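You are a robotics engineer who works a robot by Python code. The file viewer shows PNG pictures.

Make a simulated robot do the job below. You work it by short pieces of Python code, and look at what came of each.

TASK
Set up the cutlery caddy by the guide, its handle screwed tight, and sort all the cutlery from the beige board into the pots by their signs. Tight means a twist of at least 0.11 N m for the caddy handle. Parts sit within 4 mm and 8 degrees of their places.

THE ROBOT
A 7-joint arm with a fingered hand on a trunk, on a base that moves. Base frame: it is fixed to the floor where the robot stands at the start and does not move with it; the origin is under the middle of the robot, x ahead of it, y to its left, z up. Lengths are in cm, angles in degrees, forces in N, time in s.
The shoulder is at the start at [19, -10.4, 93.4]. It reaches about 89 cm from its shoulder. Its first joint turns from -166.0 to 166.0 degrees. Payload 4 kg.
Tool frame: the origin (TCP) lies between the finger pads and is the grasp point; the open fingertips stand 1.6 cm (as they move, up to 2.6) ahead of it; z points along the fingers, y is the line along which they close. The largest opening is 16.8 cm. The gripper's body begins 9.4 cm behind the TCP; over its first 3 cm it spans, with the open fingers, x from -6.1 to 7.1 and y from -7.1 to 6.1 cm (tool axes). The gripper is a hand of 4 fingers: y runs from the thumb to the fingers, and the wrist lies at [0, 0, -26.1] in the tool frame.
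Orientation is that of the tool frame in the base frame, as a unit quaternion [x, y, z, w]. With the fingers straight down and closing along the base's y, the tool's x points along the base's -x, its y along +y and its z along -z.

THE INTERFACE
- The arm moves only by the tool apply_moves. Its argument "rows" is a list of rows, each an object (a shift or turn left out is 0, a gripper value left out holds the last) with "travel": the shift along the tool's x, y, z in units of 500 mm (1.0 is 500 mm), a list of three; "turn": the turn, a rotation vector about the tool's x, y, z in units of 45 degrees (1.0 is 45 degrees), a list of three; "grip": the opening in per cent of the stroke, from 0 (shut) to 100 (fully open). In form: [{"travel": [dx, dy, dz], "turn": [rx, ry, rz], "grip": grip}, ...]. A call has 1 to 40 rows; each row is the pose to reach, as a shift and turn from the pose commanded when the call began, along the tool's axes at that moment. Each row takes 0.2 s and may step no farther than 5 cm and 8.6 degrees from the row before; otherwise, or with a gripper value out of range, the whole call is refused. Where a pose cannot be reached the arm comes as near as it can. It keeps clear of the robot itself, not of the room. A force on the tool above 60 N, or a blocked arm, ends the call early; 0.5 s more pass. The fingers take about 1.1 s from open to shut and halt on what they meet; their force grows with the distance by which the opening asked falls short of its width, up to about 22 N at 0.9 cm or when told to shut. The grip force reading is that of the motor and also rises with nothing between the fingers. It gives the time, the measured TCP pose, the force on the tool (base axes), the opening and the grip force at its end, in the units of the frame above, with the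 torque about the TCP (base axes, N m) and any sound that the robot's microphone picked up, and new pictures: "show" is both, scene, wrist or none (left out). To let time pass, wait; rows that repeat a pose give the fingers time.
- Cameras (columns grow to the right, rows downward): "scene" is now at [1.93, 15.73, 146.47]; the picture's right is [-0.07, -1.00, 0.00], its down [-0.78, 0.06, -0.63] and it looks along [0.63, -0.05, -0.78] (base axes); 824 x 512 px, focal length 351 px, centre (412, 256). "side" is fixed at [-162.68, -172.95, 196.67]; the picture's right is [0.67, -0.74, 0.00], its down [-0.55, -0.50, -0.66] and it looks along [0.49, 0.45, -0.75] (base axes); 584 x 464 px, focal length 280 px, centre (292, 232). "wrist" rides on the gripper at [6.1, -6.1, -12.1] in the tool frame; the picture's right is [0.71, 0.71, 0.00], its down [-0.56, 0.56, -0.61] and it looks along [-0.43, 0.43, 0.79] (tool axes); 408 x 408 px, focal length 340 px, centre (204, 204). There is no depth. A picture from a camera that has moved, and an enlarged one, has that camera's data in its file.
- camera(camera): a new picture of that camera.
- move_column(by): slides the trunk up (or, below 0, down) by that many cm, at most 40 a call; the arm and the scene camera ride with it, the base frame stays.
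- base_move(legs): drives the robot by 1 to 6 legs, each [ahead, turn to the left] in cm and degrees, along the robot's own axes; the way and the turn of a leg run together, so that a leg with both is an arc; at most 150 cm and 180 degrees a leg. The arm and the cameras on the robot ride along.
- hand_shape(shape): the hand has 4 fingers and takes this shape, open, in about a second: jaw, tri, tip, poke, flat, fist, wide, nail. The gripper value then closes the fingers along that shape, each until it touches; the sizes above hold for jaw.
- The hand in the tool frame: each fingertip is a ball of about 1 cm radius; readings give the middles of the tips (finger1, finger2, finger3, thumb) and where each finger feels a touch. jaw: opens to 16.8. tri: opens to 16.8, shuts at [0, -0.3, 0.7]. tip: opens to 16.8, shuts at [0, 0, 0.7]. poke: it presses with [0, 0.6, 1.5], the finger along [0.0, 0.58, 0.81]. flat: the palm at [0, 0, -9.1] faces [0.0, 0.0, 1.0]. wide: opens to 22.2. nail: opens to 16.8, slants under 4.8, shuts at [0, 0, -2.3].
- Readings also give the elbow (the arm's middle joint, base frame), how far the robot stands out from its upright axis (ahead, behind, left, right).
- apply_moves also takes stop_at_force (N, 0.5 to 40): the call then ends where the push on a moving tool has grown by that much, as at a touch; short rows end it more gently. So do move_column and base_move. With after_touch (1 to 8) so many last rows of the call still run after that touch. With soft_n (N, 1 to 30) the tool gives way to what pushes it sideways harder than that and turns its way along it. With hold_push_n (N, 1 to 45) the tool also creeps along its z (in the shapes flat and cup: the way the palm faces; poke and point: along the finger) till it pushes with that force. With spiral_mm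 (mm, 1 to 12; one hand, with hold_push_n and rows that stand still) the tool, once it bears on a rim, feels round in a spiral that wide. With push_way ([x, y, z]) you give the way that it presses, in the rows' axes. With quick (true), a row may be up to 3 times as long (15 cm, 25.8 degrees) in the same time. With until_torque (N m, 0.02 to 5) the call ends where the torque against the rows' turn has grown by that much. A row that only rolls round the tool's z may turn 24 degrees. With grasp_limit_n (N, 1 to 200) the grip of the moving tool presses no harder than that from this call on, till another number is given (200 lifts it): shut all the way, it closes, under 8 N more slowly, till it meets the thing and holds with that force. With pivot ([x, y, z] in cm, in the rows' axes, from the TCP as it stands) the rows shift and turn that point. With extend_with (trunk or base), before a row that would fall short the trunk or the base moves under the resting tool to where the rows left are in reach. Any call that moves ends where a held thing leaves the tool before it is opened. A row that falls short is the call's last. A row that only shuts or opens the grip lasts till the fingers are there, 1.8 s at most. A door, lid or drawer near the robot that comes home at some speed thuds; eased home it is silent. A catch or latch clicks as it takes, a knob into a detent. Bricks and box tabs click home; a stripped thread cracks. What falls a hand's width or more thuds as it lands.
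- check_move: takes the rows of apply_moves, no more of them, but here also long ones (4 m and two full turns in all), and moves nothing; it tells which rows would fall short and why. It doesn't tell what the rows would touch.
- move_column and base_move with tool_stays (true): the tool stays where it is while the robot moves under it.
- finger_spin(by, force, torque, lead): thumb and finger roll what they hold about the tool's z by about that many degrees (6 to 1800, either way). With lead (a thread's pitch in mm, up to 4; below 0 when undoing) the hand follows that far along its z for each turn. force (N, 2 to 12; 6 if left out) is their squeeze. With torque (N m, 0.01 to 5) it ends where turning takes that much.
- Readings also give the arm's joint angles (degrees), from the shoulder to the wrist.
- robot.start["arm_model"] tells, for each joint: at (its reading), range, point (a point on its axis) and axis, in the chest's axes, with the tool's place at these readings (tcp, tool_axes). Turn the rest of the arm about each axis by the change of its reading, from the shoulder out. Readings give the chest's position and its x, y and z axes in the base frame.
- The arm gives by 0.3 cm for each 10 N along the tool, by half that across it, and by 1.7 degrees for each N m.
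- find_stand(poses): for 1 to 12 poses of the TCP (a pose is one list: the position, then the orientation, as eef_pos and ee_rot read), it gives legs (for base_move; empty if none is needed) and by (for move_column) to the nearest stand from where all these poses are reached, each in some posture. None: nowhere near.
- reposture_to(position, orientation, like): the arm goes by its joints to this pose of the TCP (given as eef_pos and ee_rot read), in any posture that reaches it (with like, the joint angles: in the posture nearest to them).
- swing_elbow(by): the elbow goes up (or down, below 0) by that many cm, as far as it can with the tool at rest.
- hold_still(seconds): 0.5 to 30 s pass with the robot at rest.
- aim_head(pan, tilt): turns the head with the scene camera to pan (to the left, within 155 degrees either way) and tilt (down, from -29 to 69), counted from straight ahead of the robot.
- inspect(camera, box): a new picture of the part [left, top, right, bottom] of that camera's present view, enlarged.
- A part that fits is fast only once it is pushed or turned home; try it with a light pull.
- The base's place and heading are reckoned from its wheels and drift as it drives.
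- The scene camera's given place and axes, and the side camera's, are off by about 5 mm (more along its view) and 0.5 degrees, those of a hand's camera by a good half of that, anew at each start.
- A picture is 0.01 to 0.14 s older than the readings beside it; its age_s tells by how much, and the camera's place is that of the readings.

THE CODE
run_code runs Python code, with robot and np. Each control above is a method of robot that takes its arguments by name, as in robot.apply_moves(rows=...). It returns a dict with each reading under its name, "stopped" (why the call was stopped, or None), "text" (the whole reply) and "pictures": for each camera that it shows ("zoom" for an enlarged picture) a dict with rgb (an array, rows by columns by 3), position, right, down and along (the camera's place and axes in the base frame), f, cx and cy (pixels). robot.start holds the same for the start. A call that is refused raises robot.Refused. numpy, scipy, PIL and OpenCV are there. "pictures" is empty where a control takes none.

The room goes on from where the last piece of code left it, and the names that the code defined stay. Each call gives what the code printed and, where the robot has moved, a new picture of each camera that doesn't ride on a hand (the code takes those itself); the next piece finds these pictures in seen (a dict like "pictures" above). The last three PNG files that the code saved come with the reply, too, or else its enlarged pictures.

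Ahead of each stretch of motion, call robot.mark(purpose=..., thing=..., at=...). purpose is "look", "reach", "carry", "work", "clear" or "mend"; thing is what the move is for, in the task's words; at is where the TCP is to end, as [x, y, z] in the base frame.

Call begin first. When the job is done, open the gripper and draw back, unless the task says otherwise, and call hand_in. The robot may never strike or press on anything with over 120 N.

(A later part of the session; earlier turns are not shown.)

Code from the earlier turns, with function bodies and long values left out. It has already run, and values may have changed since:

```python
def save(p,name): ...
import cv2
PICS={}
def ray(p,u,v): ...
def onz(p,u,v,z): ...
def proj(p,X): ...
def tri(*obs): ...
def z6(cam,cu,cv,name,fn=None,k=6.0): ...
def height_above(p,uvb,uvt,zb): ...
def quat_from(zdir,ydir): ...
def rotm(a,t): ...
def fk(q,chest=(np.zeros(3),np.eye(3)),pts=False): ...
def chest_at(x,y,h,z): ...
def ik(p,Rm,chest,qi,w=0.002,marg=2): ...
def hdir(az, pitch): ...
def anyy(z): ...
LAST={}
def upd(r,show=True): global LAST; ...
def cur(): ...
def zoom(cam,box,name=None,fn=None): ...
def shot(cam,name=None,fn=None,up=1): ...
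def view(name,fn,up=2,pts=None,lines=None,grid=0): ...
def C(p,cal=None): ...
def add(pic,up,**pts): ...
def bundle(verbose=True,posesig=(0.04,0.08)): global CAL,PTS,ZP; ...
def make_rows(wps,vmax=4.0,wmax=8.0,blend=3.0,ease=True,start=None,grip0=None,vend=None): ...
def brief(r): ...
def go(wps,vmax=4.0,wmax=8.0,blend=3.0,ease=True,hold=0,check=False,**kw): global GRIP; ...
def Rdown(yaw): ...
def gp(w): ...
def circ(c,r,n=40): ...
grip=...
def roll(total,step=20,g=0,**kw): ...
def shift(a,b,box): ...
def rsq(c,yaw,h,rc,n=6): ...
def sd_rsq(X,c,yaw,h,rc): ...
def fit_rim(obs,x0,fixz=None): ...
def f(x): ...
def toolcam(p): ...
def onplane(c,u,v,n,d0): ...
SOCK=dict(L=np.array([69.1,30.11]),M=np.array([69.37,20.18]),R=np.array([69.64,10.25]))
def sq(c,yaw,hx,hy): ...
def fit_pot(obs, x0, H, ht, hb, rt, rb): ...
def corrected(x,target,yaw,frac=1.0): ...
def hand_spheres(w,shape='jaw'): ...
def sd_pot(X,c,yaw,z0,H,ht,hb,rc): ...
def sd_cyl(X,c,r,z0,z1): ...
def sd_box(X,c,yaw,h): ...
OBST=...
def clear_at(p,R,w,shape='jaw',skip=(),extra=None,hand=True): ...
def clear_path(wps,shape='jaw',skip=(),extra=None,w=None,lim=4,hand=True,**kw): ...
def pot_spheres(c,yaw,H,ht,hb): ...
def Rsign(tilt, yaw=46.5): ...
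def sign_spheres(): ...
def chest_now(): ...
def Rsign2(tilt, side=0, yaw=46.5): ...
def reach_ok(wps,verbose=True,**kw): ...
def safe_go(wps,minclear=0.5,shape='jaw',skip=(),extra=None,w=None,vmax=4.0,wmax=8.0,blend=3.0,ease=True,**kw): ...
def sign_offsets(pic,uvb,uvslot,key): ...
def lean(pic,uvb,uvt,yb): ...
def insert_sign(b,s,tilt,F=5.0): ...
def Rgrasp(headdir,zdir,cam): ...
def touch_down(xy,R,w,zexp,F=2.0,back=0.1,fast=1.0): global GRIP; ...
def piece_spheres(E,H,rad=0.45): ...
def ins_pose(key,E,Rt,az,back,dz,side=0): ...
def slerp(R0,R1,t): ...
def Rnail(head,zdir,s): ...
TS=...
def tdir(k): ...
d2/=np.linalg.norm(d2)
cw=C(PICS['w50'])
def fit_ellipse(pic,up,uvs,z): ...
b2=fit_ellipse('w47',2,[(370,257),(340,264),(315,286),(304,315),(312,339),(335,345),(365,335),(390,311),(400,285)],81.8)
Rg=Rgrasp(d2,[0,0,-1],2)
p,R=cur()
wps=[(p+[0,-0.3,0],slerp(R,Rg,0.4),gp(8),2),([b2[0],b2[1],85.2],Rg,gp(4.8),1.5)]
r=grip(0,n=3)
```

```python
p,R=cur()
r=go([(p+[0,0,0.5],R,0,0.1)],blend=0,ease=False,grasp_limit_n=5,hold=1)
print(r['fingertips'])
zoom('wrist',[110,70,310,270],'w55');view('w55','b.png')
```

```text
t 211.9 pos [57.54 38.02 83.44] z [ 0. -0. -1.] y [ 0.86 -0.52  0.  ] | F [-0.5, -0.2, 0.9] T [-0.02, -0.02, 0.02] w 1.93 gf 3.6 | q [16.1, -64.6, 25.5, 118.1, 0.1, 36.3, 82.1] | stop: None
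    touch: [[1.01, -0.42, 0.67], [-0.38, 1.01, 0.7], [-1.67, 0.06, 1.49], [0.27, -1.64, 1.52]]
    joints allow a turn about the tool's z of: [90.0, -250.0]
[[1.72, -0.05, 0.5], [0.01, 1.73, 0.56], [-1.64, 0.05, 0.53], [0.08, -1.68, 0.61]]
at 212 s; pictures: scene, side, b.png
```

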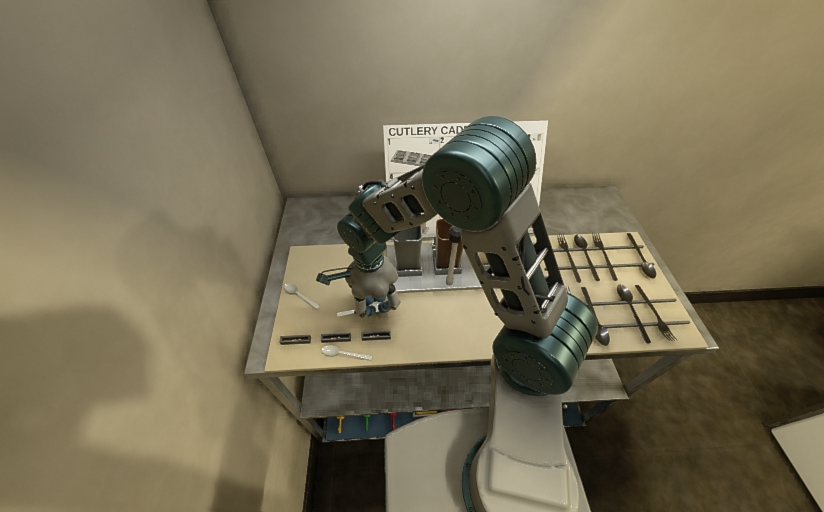

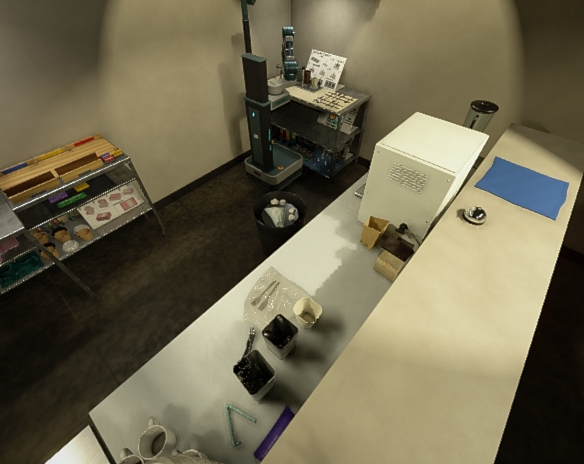

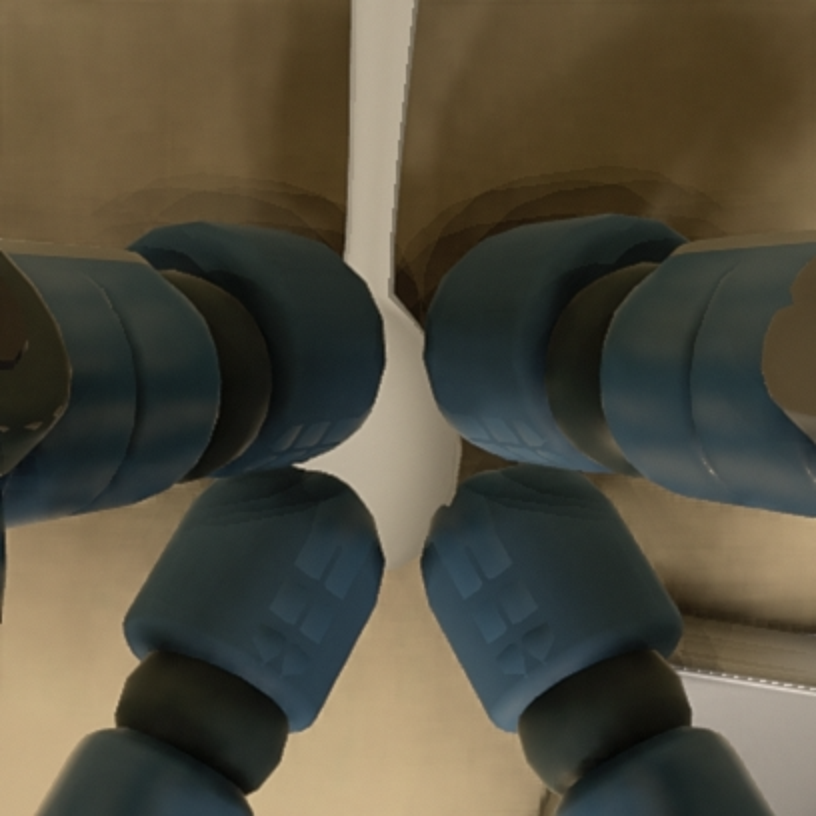

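```python
robot.mark(purpose='carry',thing='teaspoon',at=[69.8,10.4,96.3])
p,R=cur()
r=go([(p+[0,0,2.0],R,0,0.7)],blend=0,ease=False)
print(r['fingertips'])
zoom('wrist',[110,70,310,270],'w56');shot('wrist','w56f','a.png',2);z6('scene',365,305,'s56','b.png',k=8)
print(shift('w55','w56',(165,20,215,130)),shift('w55','w56',(170,140,240,290)))
```

```text
t 212.9 pos [57.4  38.01 85.52] z [ 0.  0. -1.] y [ 0.86 -0.52  0.  ] | F [-0.7, 0.2, 0.2] T [0.02, 0.03, -0.01] w 1.93 gf 3.1 | q [16.0, -64.5, 22.2, 118.0, 0.1, 39.6, 82.1] | stop: None
    touch: [[1.04, -0.47, 0.62], [-0.29, 1.0, 0.64], [-1.7, 0.2, 1.53], [0.31, -1.68, 1.57]]
    joints allow a turn about the tool's z of: [90.0, -250.0]
[[1.72, -0.05, 0.5], [0.01, 1.73, 0.56], [-1.64, 0.05, 0.53], [0.08, -1.68, 0.61]]
[-0.13 -0.25] [-0.08  0.01]
at 213 s; pictures: scene, side, a.png, b.png
```

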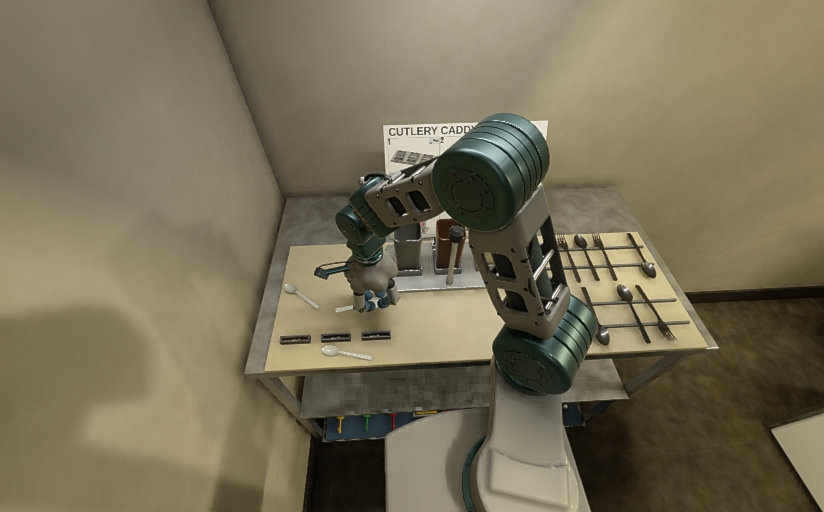

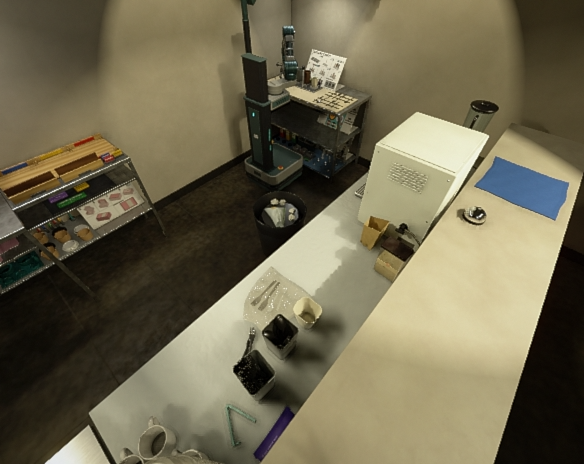

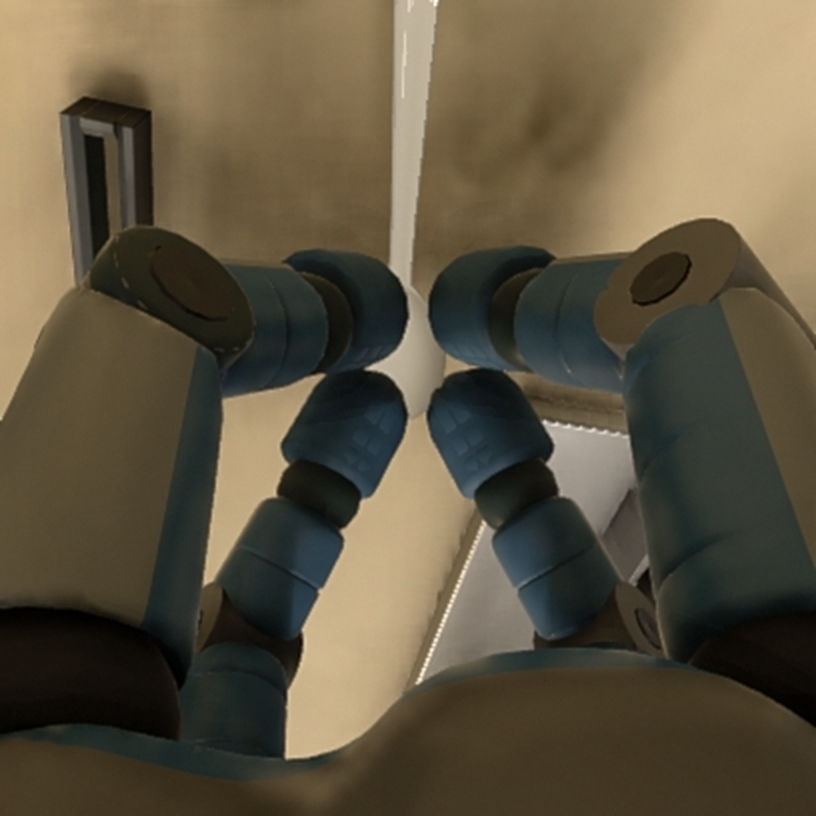

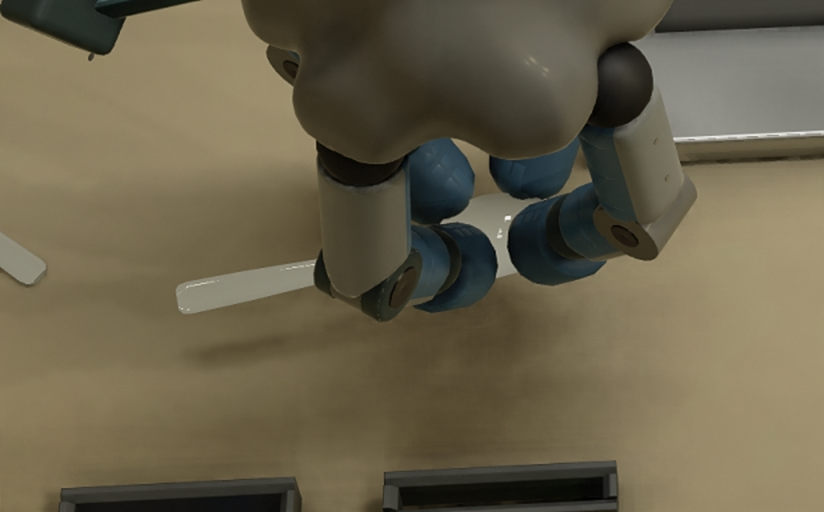

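```python
tc=toolcam(PICS['s56']);tw=toolcam(PICS['w56f'])
o,d1=ray(tw,416/2,0);_,d2_=ray(tw,402/2,270/2);n=np.cross(d1,d2_);n/=np.linalg.norm(n)
E=onplane(tc,179,299,n,n@o);print('handle end in tool',E,np.linalg.norm(E[:2]))
zoom('side',[296,66,320,86],'sd56','a.png')
save(PICS['s46'],'b.png')
print(onz(C(PICS['s46']),485,291,93.5),onz(C(PICS['s46']),485,291,93.0))
```

```text
handle end in tool [ 6.58 -6.09  1.42] 8.965273623365055
[67.82  9.29 93.5 ] [68.26  9.12 93.  ]
at 213 s; pictures: a.png, b.png
```

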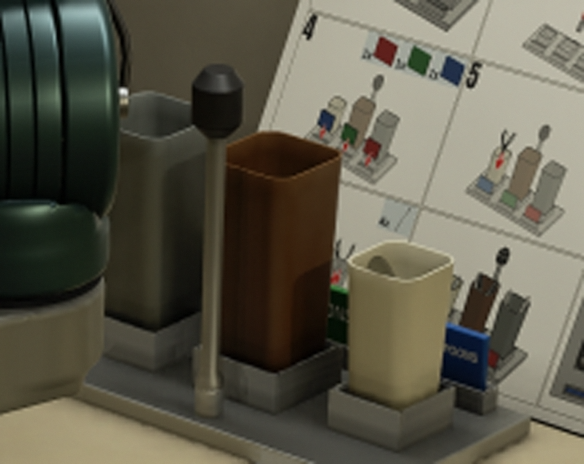

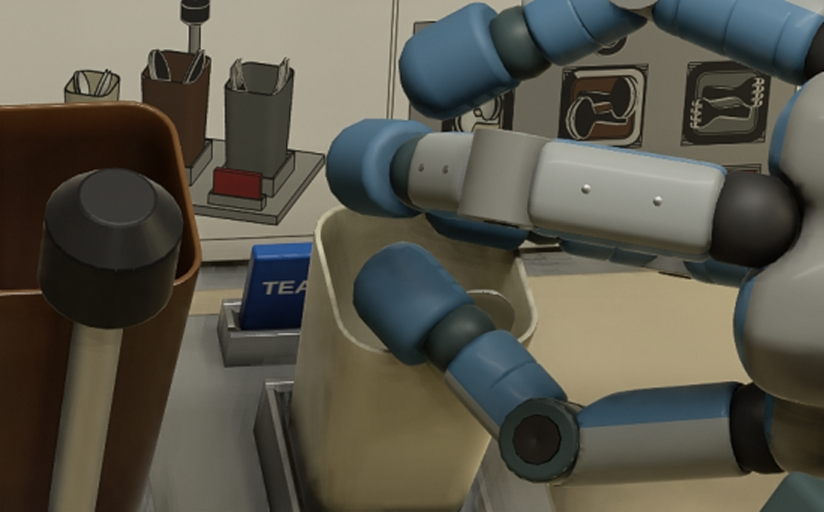

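```python
OBST['tea']=lambda X:sd_cyl(X,np.array([68,9.3]),1.2,90,93.4)
E=np.array([6.6,-6.15,1.42]);H=np.array([-1.35,1.25,1.1])
p,R=cur();AZ=55;Rt=Rgrasp([0,0,1],hdir(AZ,18),2);pin=ins_pose('R',E,Rt,AZ,-0.4,1.6,-0.6)
for dz in(-3,-3.5,-4,-4.5,-5): print(dz,{k:round(v,1) for k,v in clear_at(ins_pose('R',E,Rt,AZ,0.9,dz,-0.6),Rt,4.0).items() if v<3})
print('rotation',np.degrees((R.inv()*Rt).magnitude()))
wps=[(p+[-1.5,-1.5,4],slerp(R,Rt,0.06),0,2.5),([50.5,24,96],slerp(R,Rt,0.35),0),([54,8,101],slerp(R,Rt,0.7),0),(pin+[-2.2,-2.5,1.2],slerp(R,Rt,0.95),0,3),(pin,Rt,0,1.5)]
if safe_go(wps,minclear=0.7,skip=('table',),extra=piece_spheres(E,H),w=2,blend=2):
    shot('wrist','w57');p,R=cur();view('w57','a.png',pts=[p+R.apply(E)])
    z6('scene',495,225,'s57');view('s57','b.png',up=1.2,pts=[p+R.apply(E)])
```

```text
-3 {'cream': 2.4, 'tea': 0.9}
-3.5 {'cream': 1.9, 'tea': 0.4}
-4 {'cream': 1.4, 'tea': -0.1}
-4.5 {'cream': 0.9, 'tea': -0.6}
-5 {'cream': 0.4, 'tea': -1.0}
rotation 140.75740870839573
CHECK: would fall short: row 9, 10, 11, 12 (row 9: joint 2, 4 at its end (1 is at the shoulder); short by 1.8 cm and 5.0 degrees; another posture of the arm reaches the last pose; with extend_with the robot looks for a place from which the rows are in reach)
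22 rows; clearances: {'plate': (2.9, 0), 'cream': (1.5, 21), 'grey': (3.6, 0), 'tea': (0.4, 20)}
NOT RUN
at 213 s; pictures: scene, side
```

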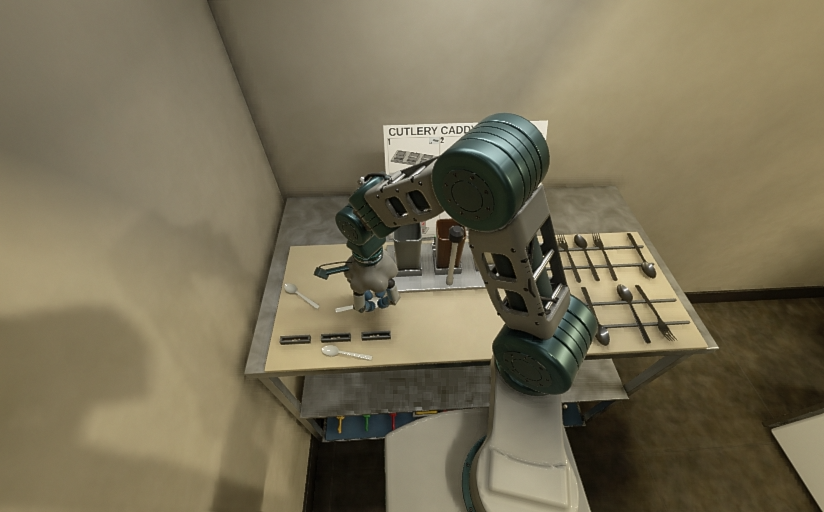

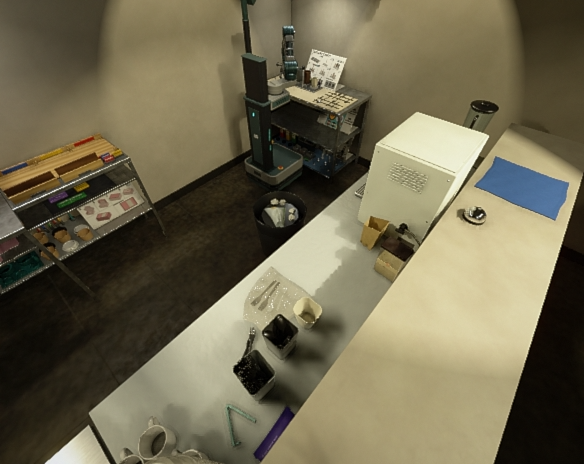

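```python
def Rap(az,pitch,cam):
    z=hdir(az,pitch);h=hdir(az,pitch-90);return Rgrasp(h,z,cam)
def try_paths(cands,minclear,**kw):
    mk={k:kw[k] for k in('blend','vmax','wmax') if k in kw};ck={k:kw[k] for k in('skip','extra','w') if k in kw}
    for i,wps in enumerate(cands):
        if reach_ok(wps,**mk) and clear_path(wps,**ck,**mk)>=minclear:
            print('taking',i);return go(wps,**mk)
    print('NONE RUN')
pin=ins_pose('R',E,Rt,AZ,-0.5,2.0,-0.7);az0=-76.3
cands=[[(p+[-1.2,-1.5,4],Rap(az0+8,90,2),0,2.5),([x1,23,z1],Rap(a1,p1,2),0),([x2,y2,101],Rap(a2,p2,2),0),(pin+[-1.5,-3,1.2],Rap(AZ-2,24,2),0,3),(pin,Rt,0,1.5)]
  for x1,z1,a1,p1,x2,y2,a2,p2 in[(52,95,-15,82,60,4,35,52),(52,95,-10,88,61,2,40,58),(52.5,95,0,90,62,0,50,60)]]
if try_paths(cands,0.7,skip=('table',),extra=piece_spheres(E,H),w=2,blend=2):
    shot('wrist','w57');p,R=cur();view('w57','a.png',pts=[p+R.apply(E)])
    z6('scene',495,225,'s57');view('s57','b.png',up=1.2,pts=[p+R.apply(E)])
```

```text
24 rows; clearances: {'knob': (3.9, 12), 'plate': (2.9, 0), 'cream': (1.9, 23), 'grey': (3.5, 0), 'tea': (1.0, 22)}
taking 0
t 216.0 pos [54.6  16.8  96.97] z [ 0.3   0.06 -0.95] y [0.66 0.7  0.25] | F [0.1, -0.3, 0.6] T [0.04, -0.02, 0.0] w 1.58 gf 5.0 | q [47.5, -87.9, -21.9, 145.1, 12.8, 40.7, -12.2] | stop: stopped in row 14: the held thing left the tool; the commanded pose is now the measured one
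    touch: [-, [-0.29, 0.71, 0.38], [-0.7, 0.27, 0.36], -]
    joints allow a turn about the tool's z of: [180.0, -160.0]
    stopped in row 14: the held thing left the tool; the commanded pose is now the measured one
at 217 s; pictures: scene, side, a.png, b.png
```

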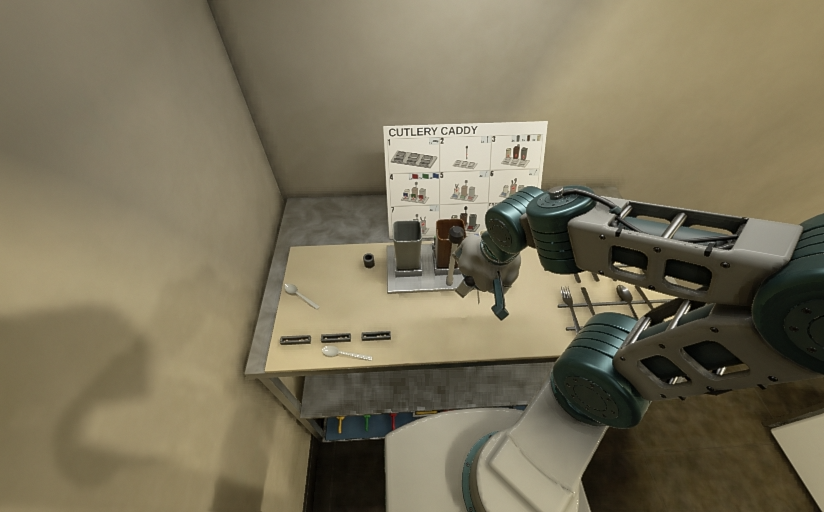

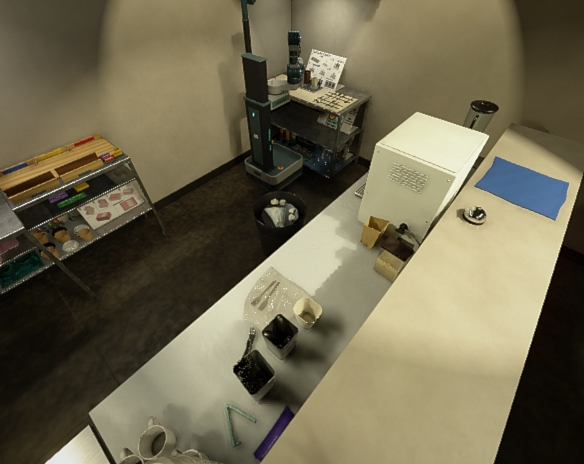

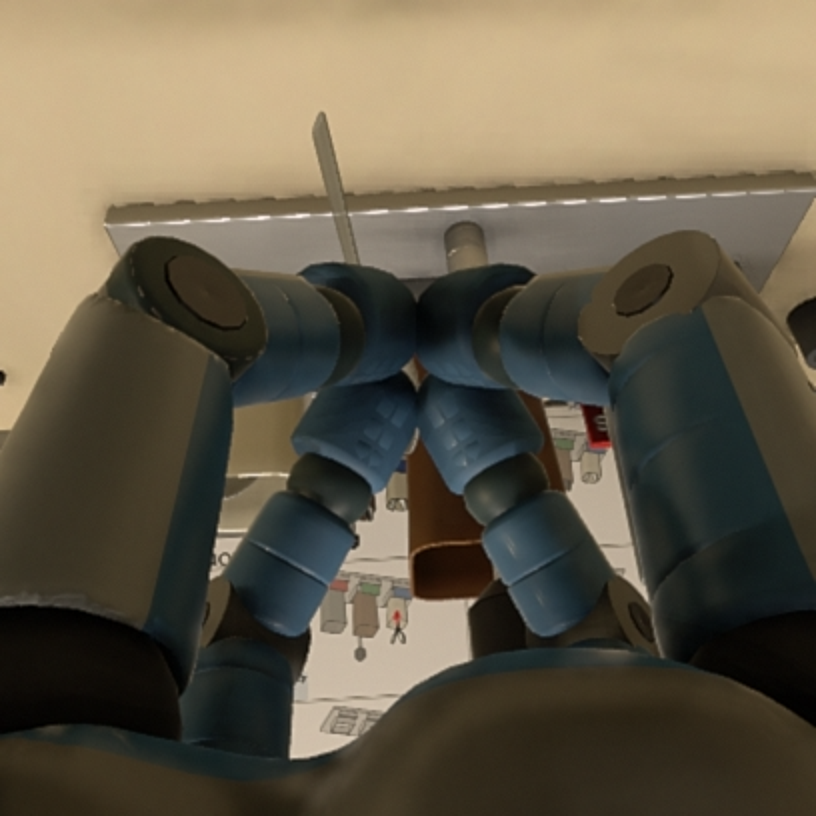

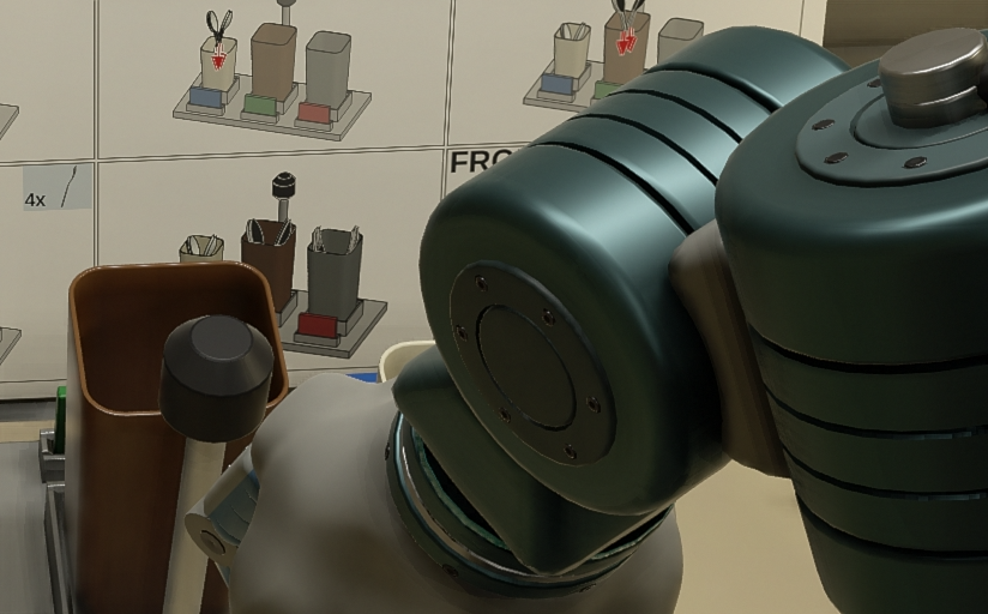

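```python
z6('scene',480,290,'s58','a.png',k=10)
zoom('side',[286,62,316,86],'sd58','b.png')
shot('wrist','w58','c.png',2)
print(LAST['fingertips'])
```

```text
[[1.16, -0.01, 0.47], [0.0, 1.21, 0.46], [-1.28, 0.05, 0.44], [-0.08, -1.26, 0.48]]
at 220 s; pictures: a.png, b.png, c.png
```

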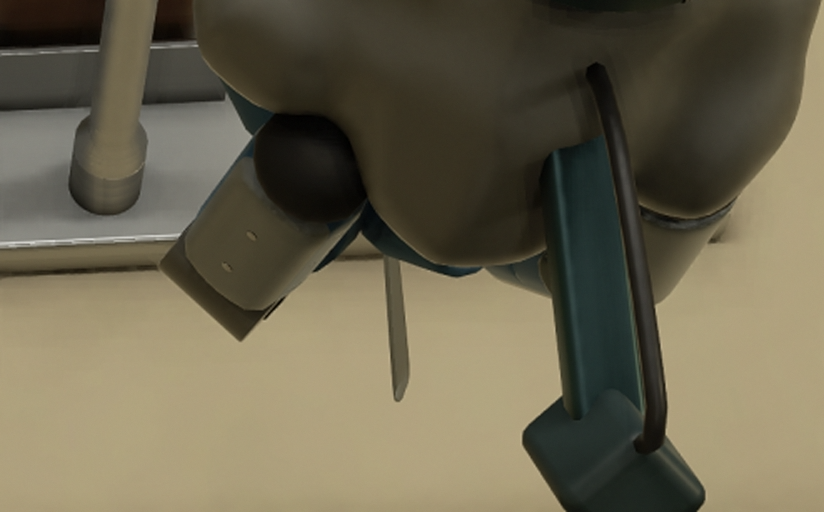

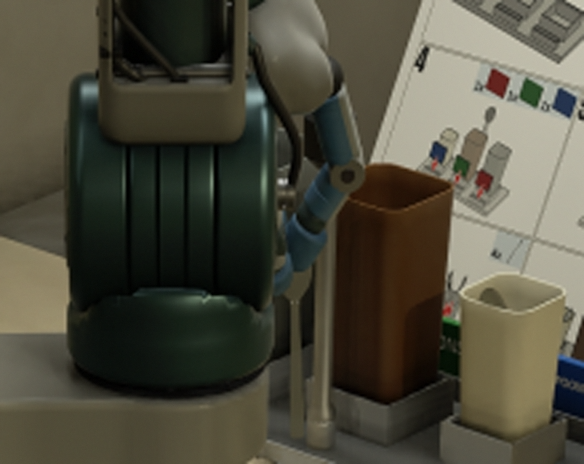

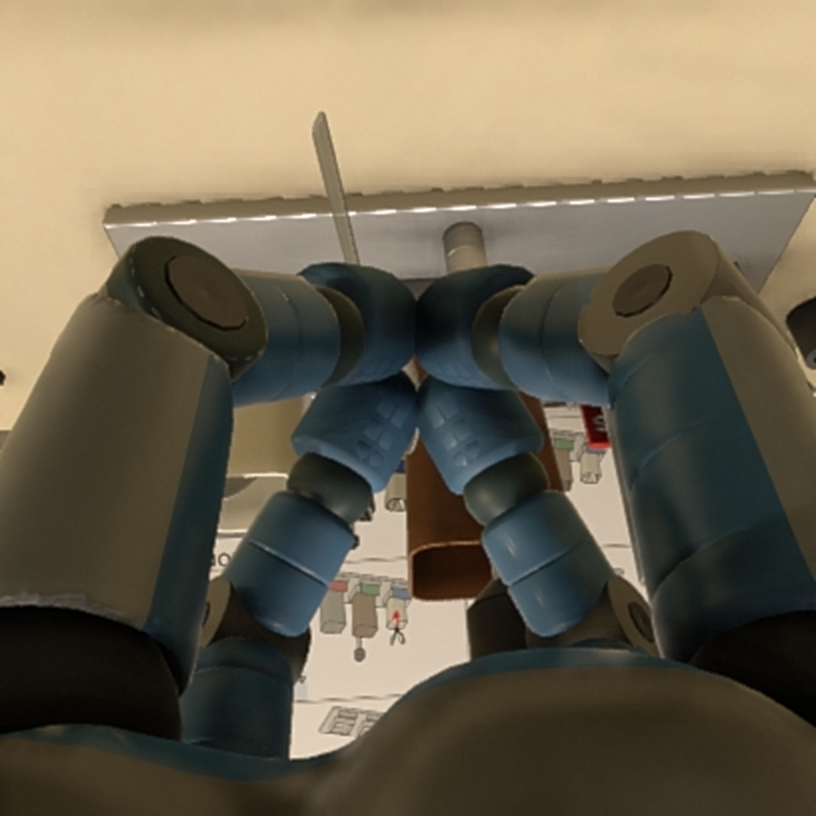

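```python
X,e=tri((C(PICS['s58']),399,400),(C(PICS['w58']),321/2,113/2));p,R=cur();E=R.inv().apply(X-p);print(X,e,E,X-p)
H=np.array([-0.5,0.5,0.0])
tgt=np.array([70.1,10.7]);pin=np.array([tgt[0],tgt[1],94.0])-R.apply(E);print(pin)
for z in(88,86,85,84): print(z,{k:round(v,1) for k,v in clear_at(np.array([*tgt,z])-R.apply(E),R,2.5).items() if v<3})
wps=[([57,12.5,101.5],R,0,2.2),([63,10.5,pin[2]+0.6],R,0,2.2),(pin+[-0.8,0,0.4],R,0,2.0),(pin,R,0,1.0)]
robot.mark(purpose='carry',thing='teaspoon',at=(pin-[0,0,8.5]).tolist())
if safe_go(wps,minclear=0.6,skip=('table',),extra=piece_spheres(E,H),w=1.2,blend=3):
    shot('wrist','w59');p,R=cur();view('w59','a.png',pts=[p+R.apply(E)])
    z6('scene',490,225,'s59');view('s59','b.png',up=1.2,pts=[p+R.apply(E)])
```

```text
[55.04 14.57 86.38] [0.05, 0.05] [ 0.   -3.97 10.08] [  0.44  -2.23 -10.59]
[ 69.66  12.93 104.59]
88 {'rod': 2.5, 'knob': 0.6, 'brown': 1.8}
86 {'rod': 1.6, 'knob': 0.5, 'cream': 2.5, 'brown': 0.8, 'tea': 1.1}
85 {'rod': 1.5, 'knob': 0.5, 'cream': 1.5, 'brown': 0.4, 'tea': 0.2}
84 {'rod': 1.5, 'knob': 0.7, 'cream': 0.5, 'brown': 0.2, 'tea': -0.4}
12 rows; clearances: {'knob': (3.7, 1), 'cream': (2.0, 11), 'tea': (0.8, 10)}
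t 223.3 pos [ 69.84  12.96 104.31] z [ 0.3   0.06 -0.95] y [0.66 0.7  0.25] | F [-0.6, -0.7, 0.2] T [0.0, -0.01, 0.01] w 1.57 gf 5.3 | q [50.7, -64.5, 1.2, 107.2, 2.9, 53.8, -31.7] | stop: None
    touch: [-, [-0.15, 0.67, 0.41], [-0.7, 0.32, 0.43], -]
    joints allow a turn about the tool's z of: [200.0, -140.0]
at 224 s; pictures: scene, side, a.png, b.png
```

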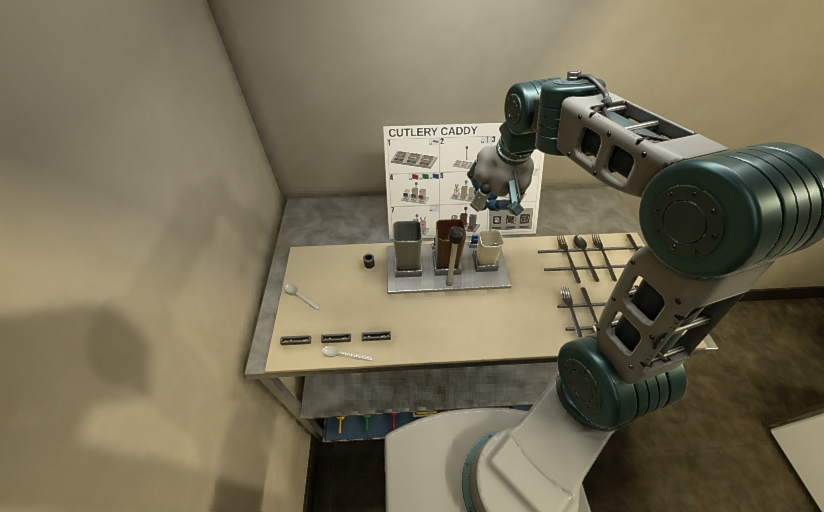

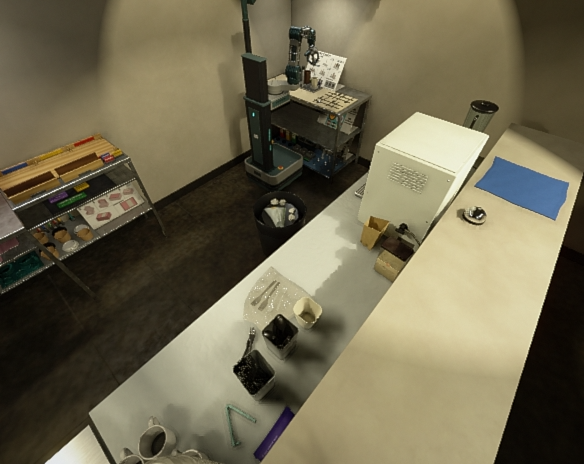

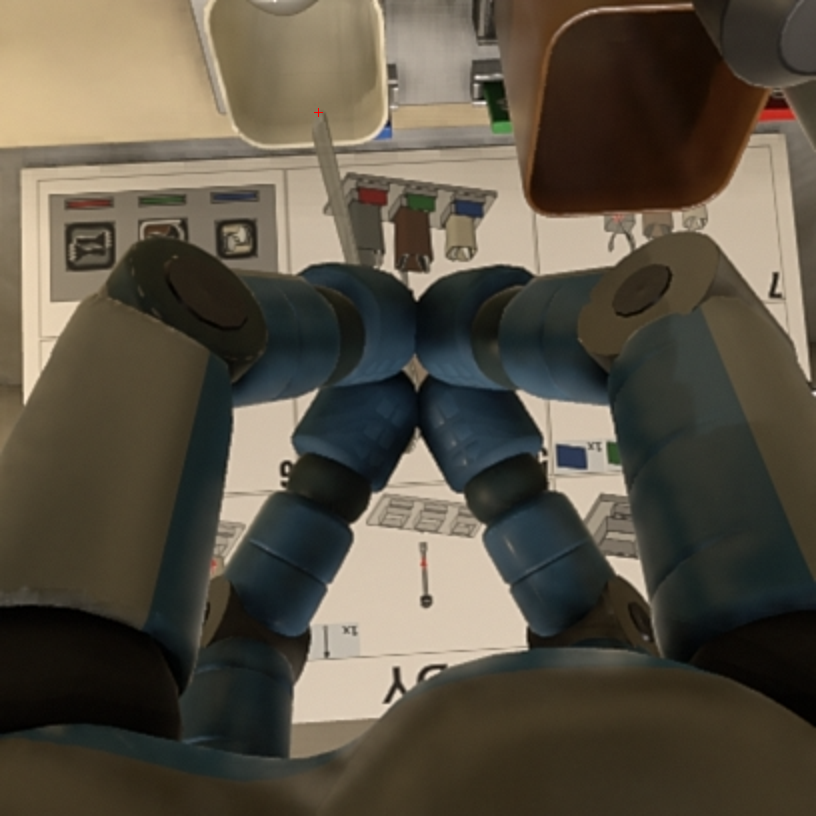

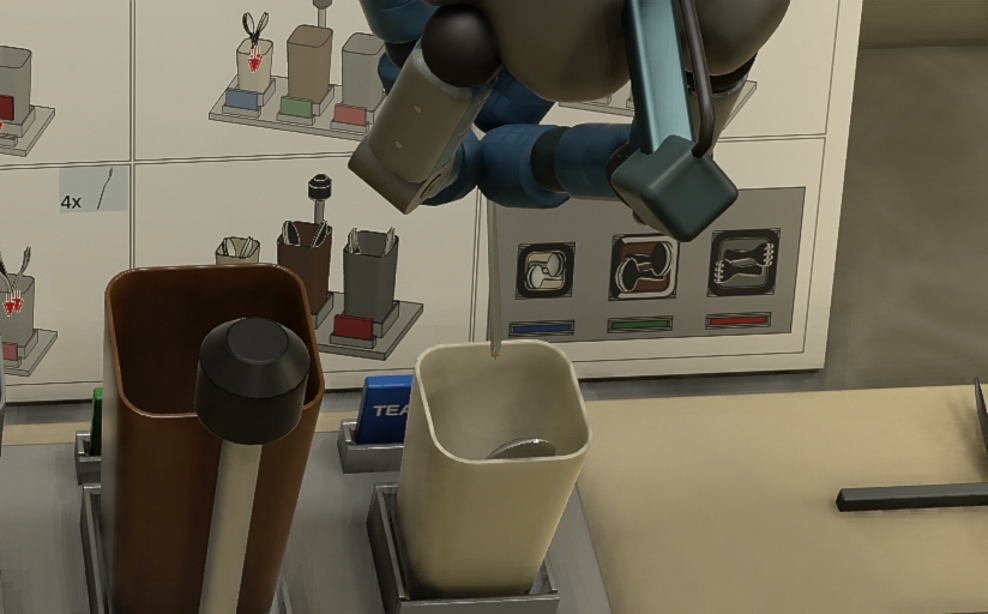

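```python
p,R=cur();pt=np.array([70.3,9.4,85.4])-R.apply(E)
del OBST['tea'];OBST['tea']=lambda X:sd_cyl(X,np.array([67.9,9.8]),1.0,90,93.2)
r=safe_go([(pt,R,0,1.6)],minclear=0.3,w=2.6,blend=0,stop_at_force=3)
if r:
    robot.mark(purpose='clear',thing='teaspoon',at=(pt+[-1,-1,4]).tolist())
    grip(gp(2.8))
    z6('scene',490,235,'s60','b.png',k=8);shot('wrist','w60','a.png',2)
```

```text
7 rows; clearances: {'rod': (2.8, 6), 'knob': (1.4, 4), 'cream': (1.9, 6), 'brown': (1.6, 6), 'tea': (0.5, 6)}
t 230.3 pos [69.83 11.77 96.12] z [ 0.3   0.06 -0.95] y [0.66 0.7  0.25] | F [-0.2, 0.1, -0.6] T [0.0, -0.03, 0.01] w 1.57 gf 4.6 | q [56.3, -68.7, 9.2, 114.5, 1.7, 38.5, -31.7] | stop: None
    touch: [-, [-0.14, 0.67, 0.41], [-0.77, 0.24, 0.43], -]
    joints allow a turn about the tool's z of: [210.0, -140.0]
t 231.4 pos [69.85 11.76 96.13] z [ 0.3   0.06 -0.95] y [0.66 0.7  0.25] | F [-0.6, -0.5, -0.4] T [0.0, 0.0, 0.0] w 2.82 gf 0.1 | q [56.3, -68.7, 9.2, 114.5, 1.7, 38.5, -31.7] | stop: None
    mean force: [0.13, -0.09, 0.25]
    joints allow a turn about the tool's z of: [210.0, -140.0]
[[2.36, -0.04, 0.69], [-0.06, 2.31, 0.66], [-2.47, 0.01, 0.76], [-0.03, -2.33, 0.68]]
at 231 s; pictures: scene, side, b.png, a.png
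```

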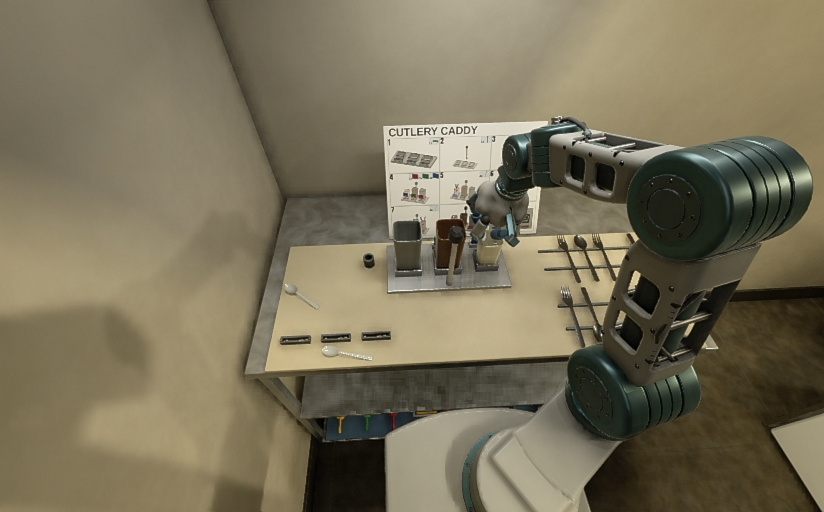

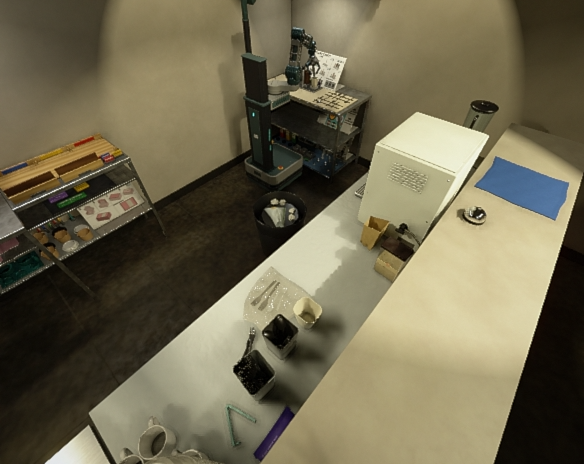

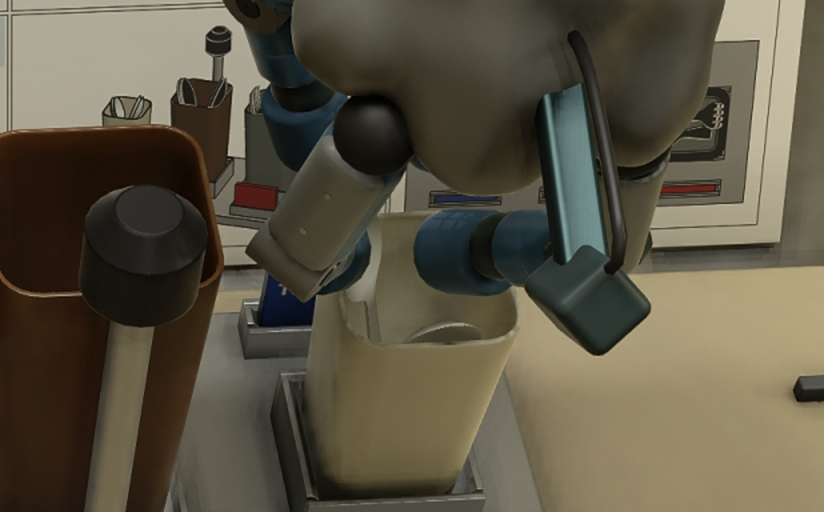

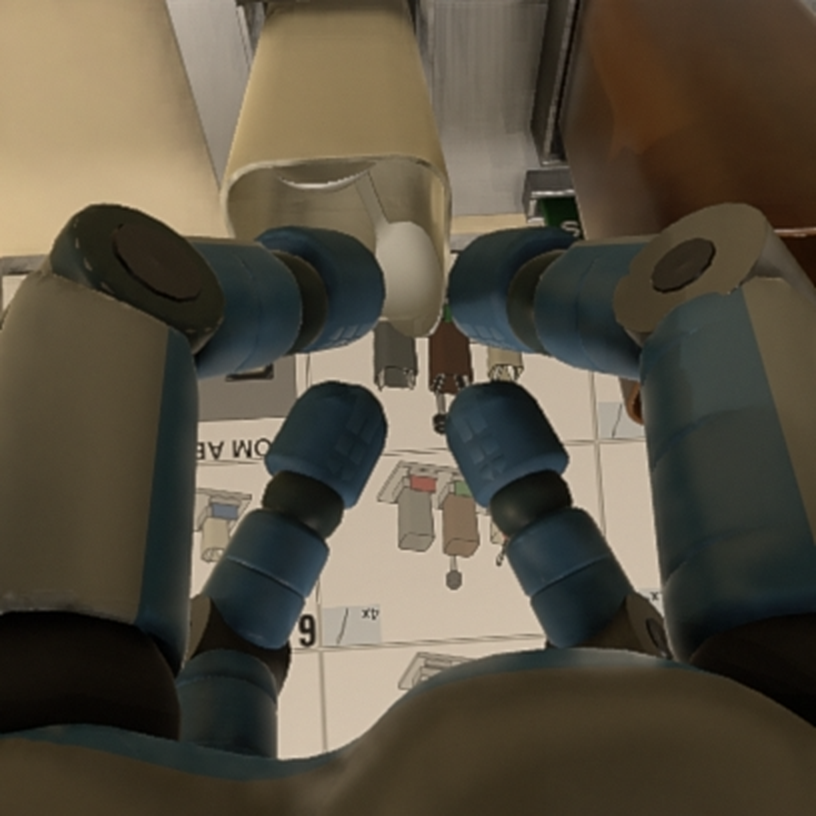

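```python
OBST['tea']=lambda X:sd_cyl(X,SOCK['R'],2.6,90,93.5)
d1=tdir(1);b1=(TS[1][1]-d1*1.88)[:2]+[0,0.15];az1=np.degrees(np.arctan2(d1[1],d1[0]));Rg=Rap(az1,90,2)
p,R=cur();robot.mark(purpose='reach',thing='teaspoon',at=[b1[0],b1[1],83.3])
wps=[(p+[0.1,-0.3,4],R,gp(2.8),2.0),([71,14,105.5],slerp(R,Rg,0.4),gp(3),3.5),([68,36,104],slerp(R,Rg,0.9),gp(3.5)),([b1[0],b1[1]-2,90],Rg,gp(4.5)),([b1[0],b1[1],85.4],Rg,gp(4.5),2)]
if safe_go(wps,minclear=0.3,blend=2):
    zoom('wrist',[110,70,310,270],'w61');view('w61','a.png',pts=[[b1[0],b1[1],81.8]])
    shot('wrist','w61f','b.png',2)
```

```text
21 rows; clearances: {'table': (2.5, 20), 'wall': (3.7, 20), 'rod': (2.7, 0), 'knob': (1.7, 0), 'cream': (2.3, 0), 'brown': (1.7, 0), 'tea': (0.7, 0)}
t 236.1 pos [63.49 59.06 85.26] z [ 0.  0. -1.] y [-0.16  0.99 -0.  ] | F [-0.5, -0.4, 0.0] T [0.01, -0.01, -0.01] w 4.44 gf 0.1 | q [-1.4, -53.8, 54.6, 61.5, 0.2, 63.9, -41.7] | stop: None
    joints allow a turn about the tool's z of: [220.0, -130.0]
at 236 s; pictures: scene, side, a.png, b.png
```

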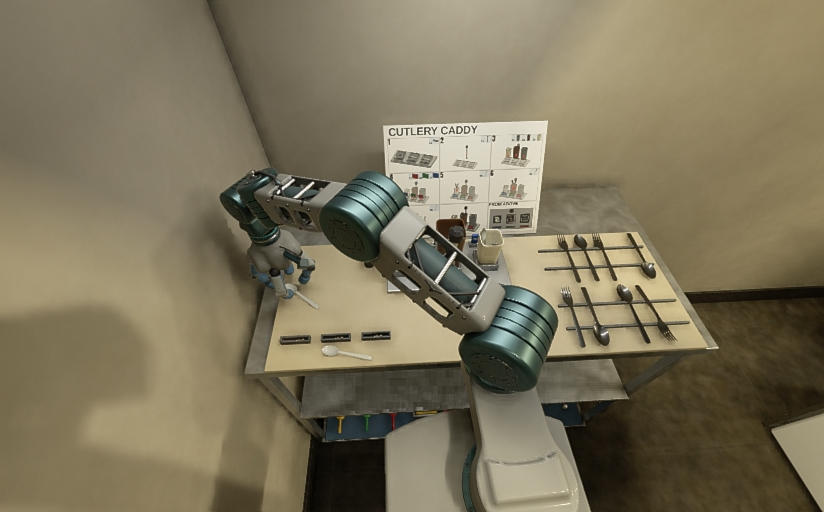

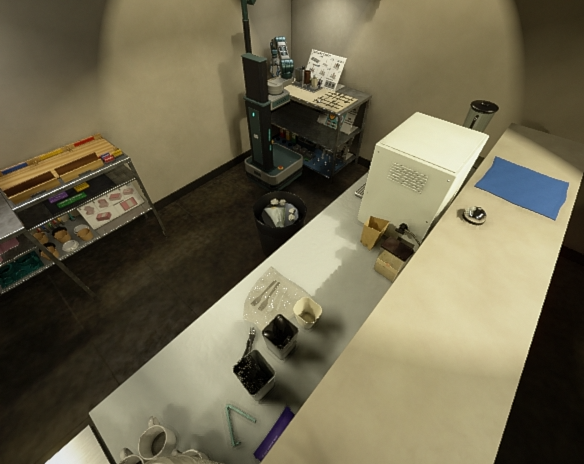

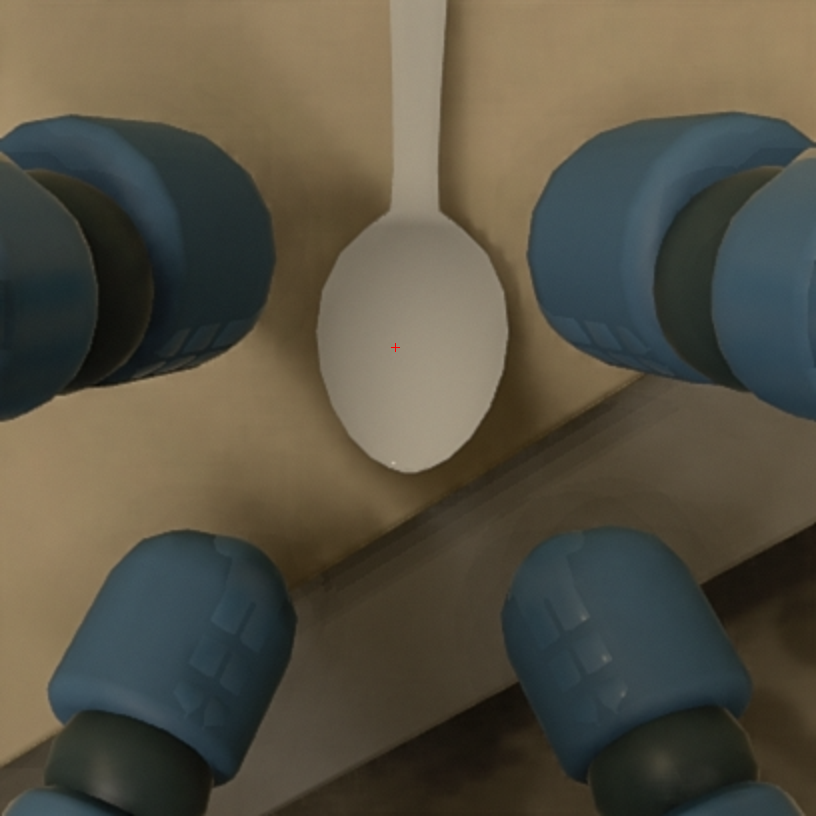

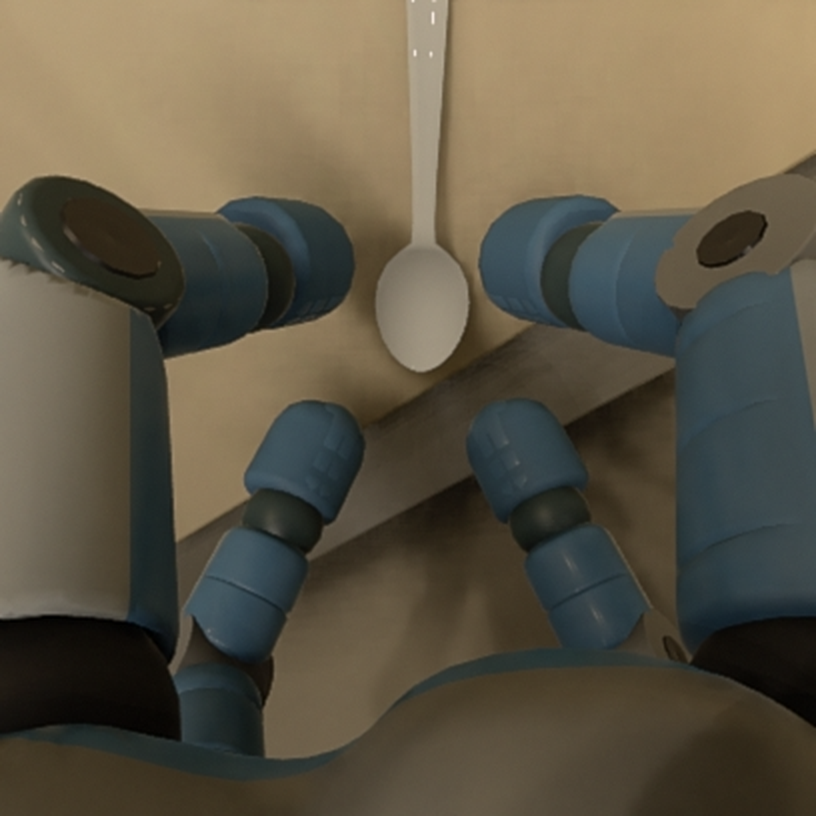

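```python
import inspect as _i
shot('scene','s62','a.png',2)
shot('wrist','w62','b.png',2)
shot('side','d62','c.png',2)
```

```text
at 236 s; pictures: a.png, b.png, c.png
```

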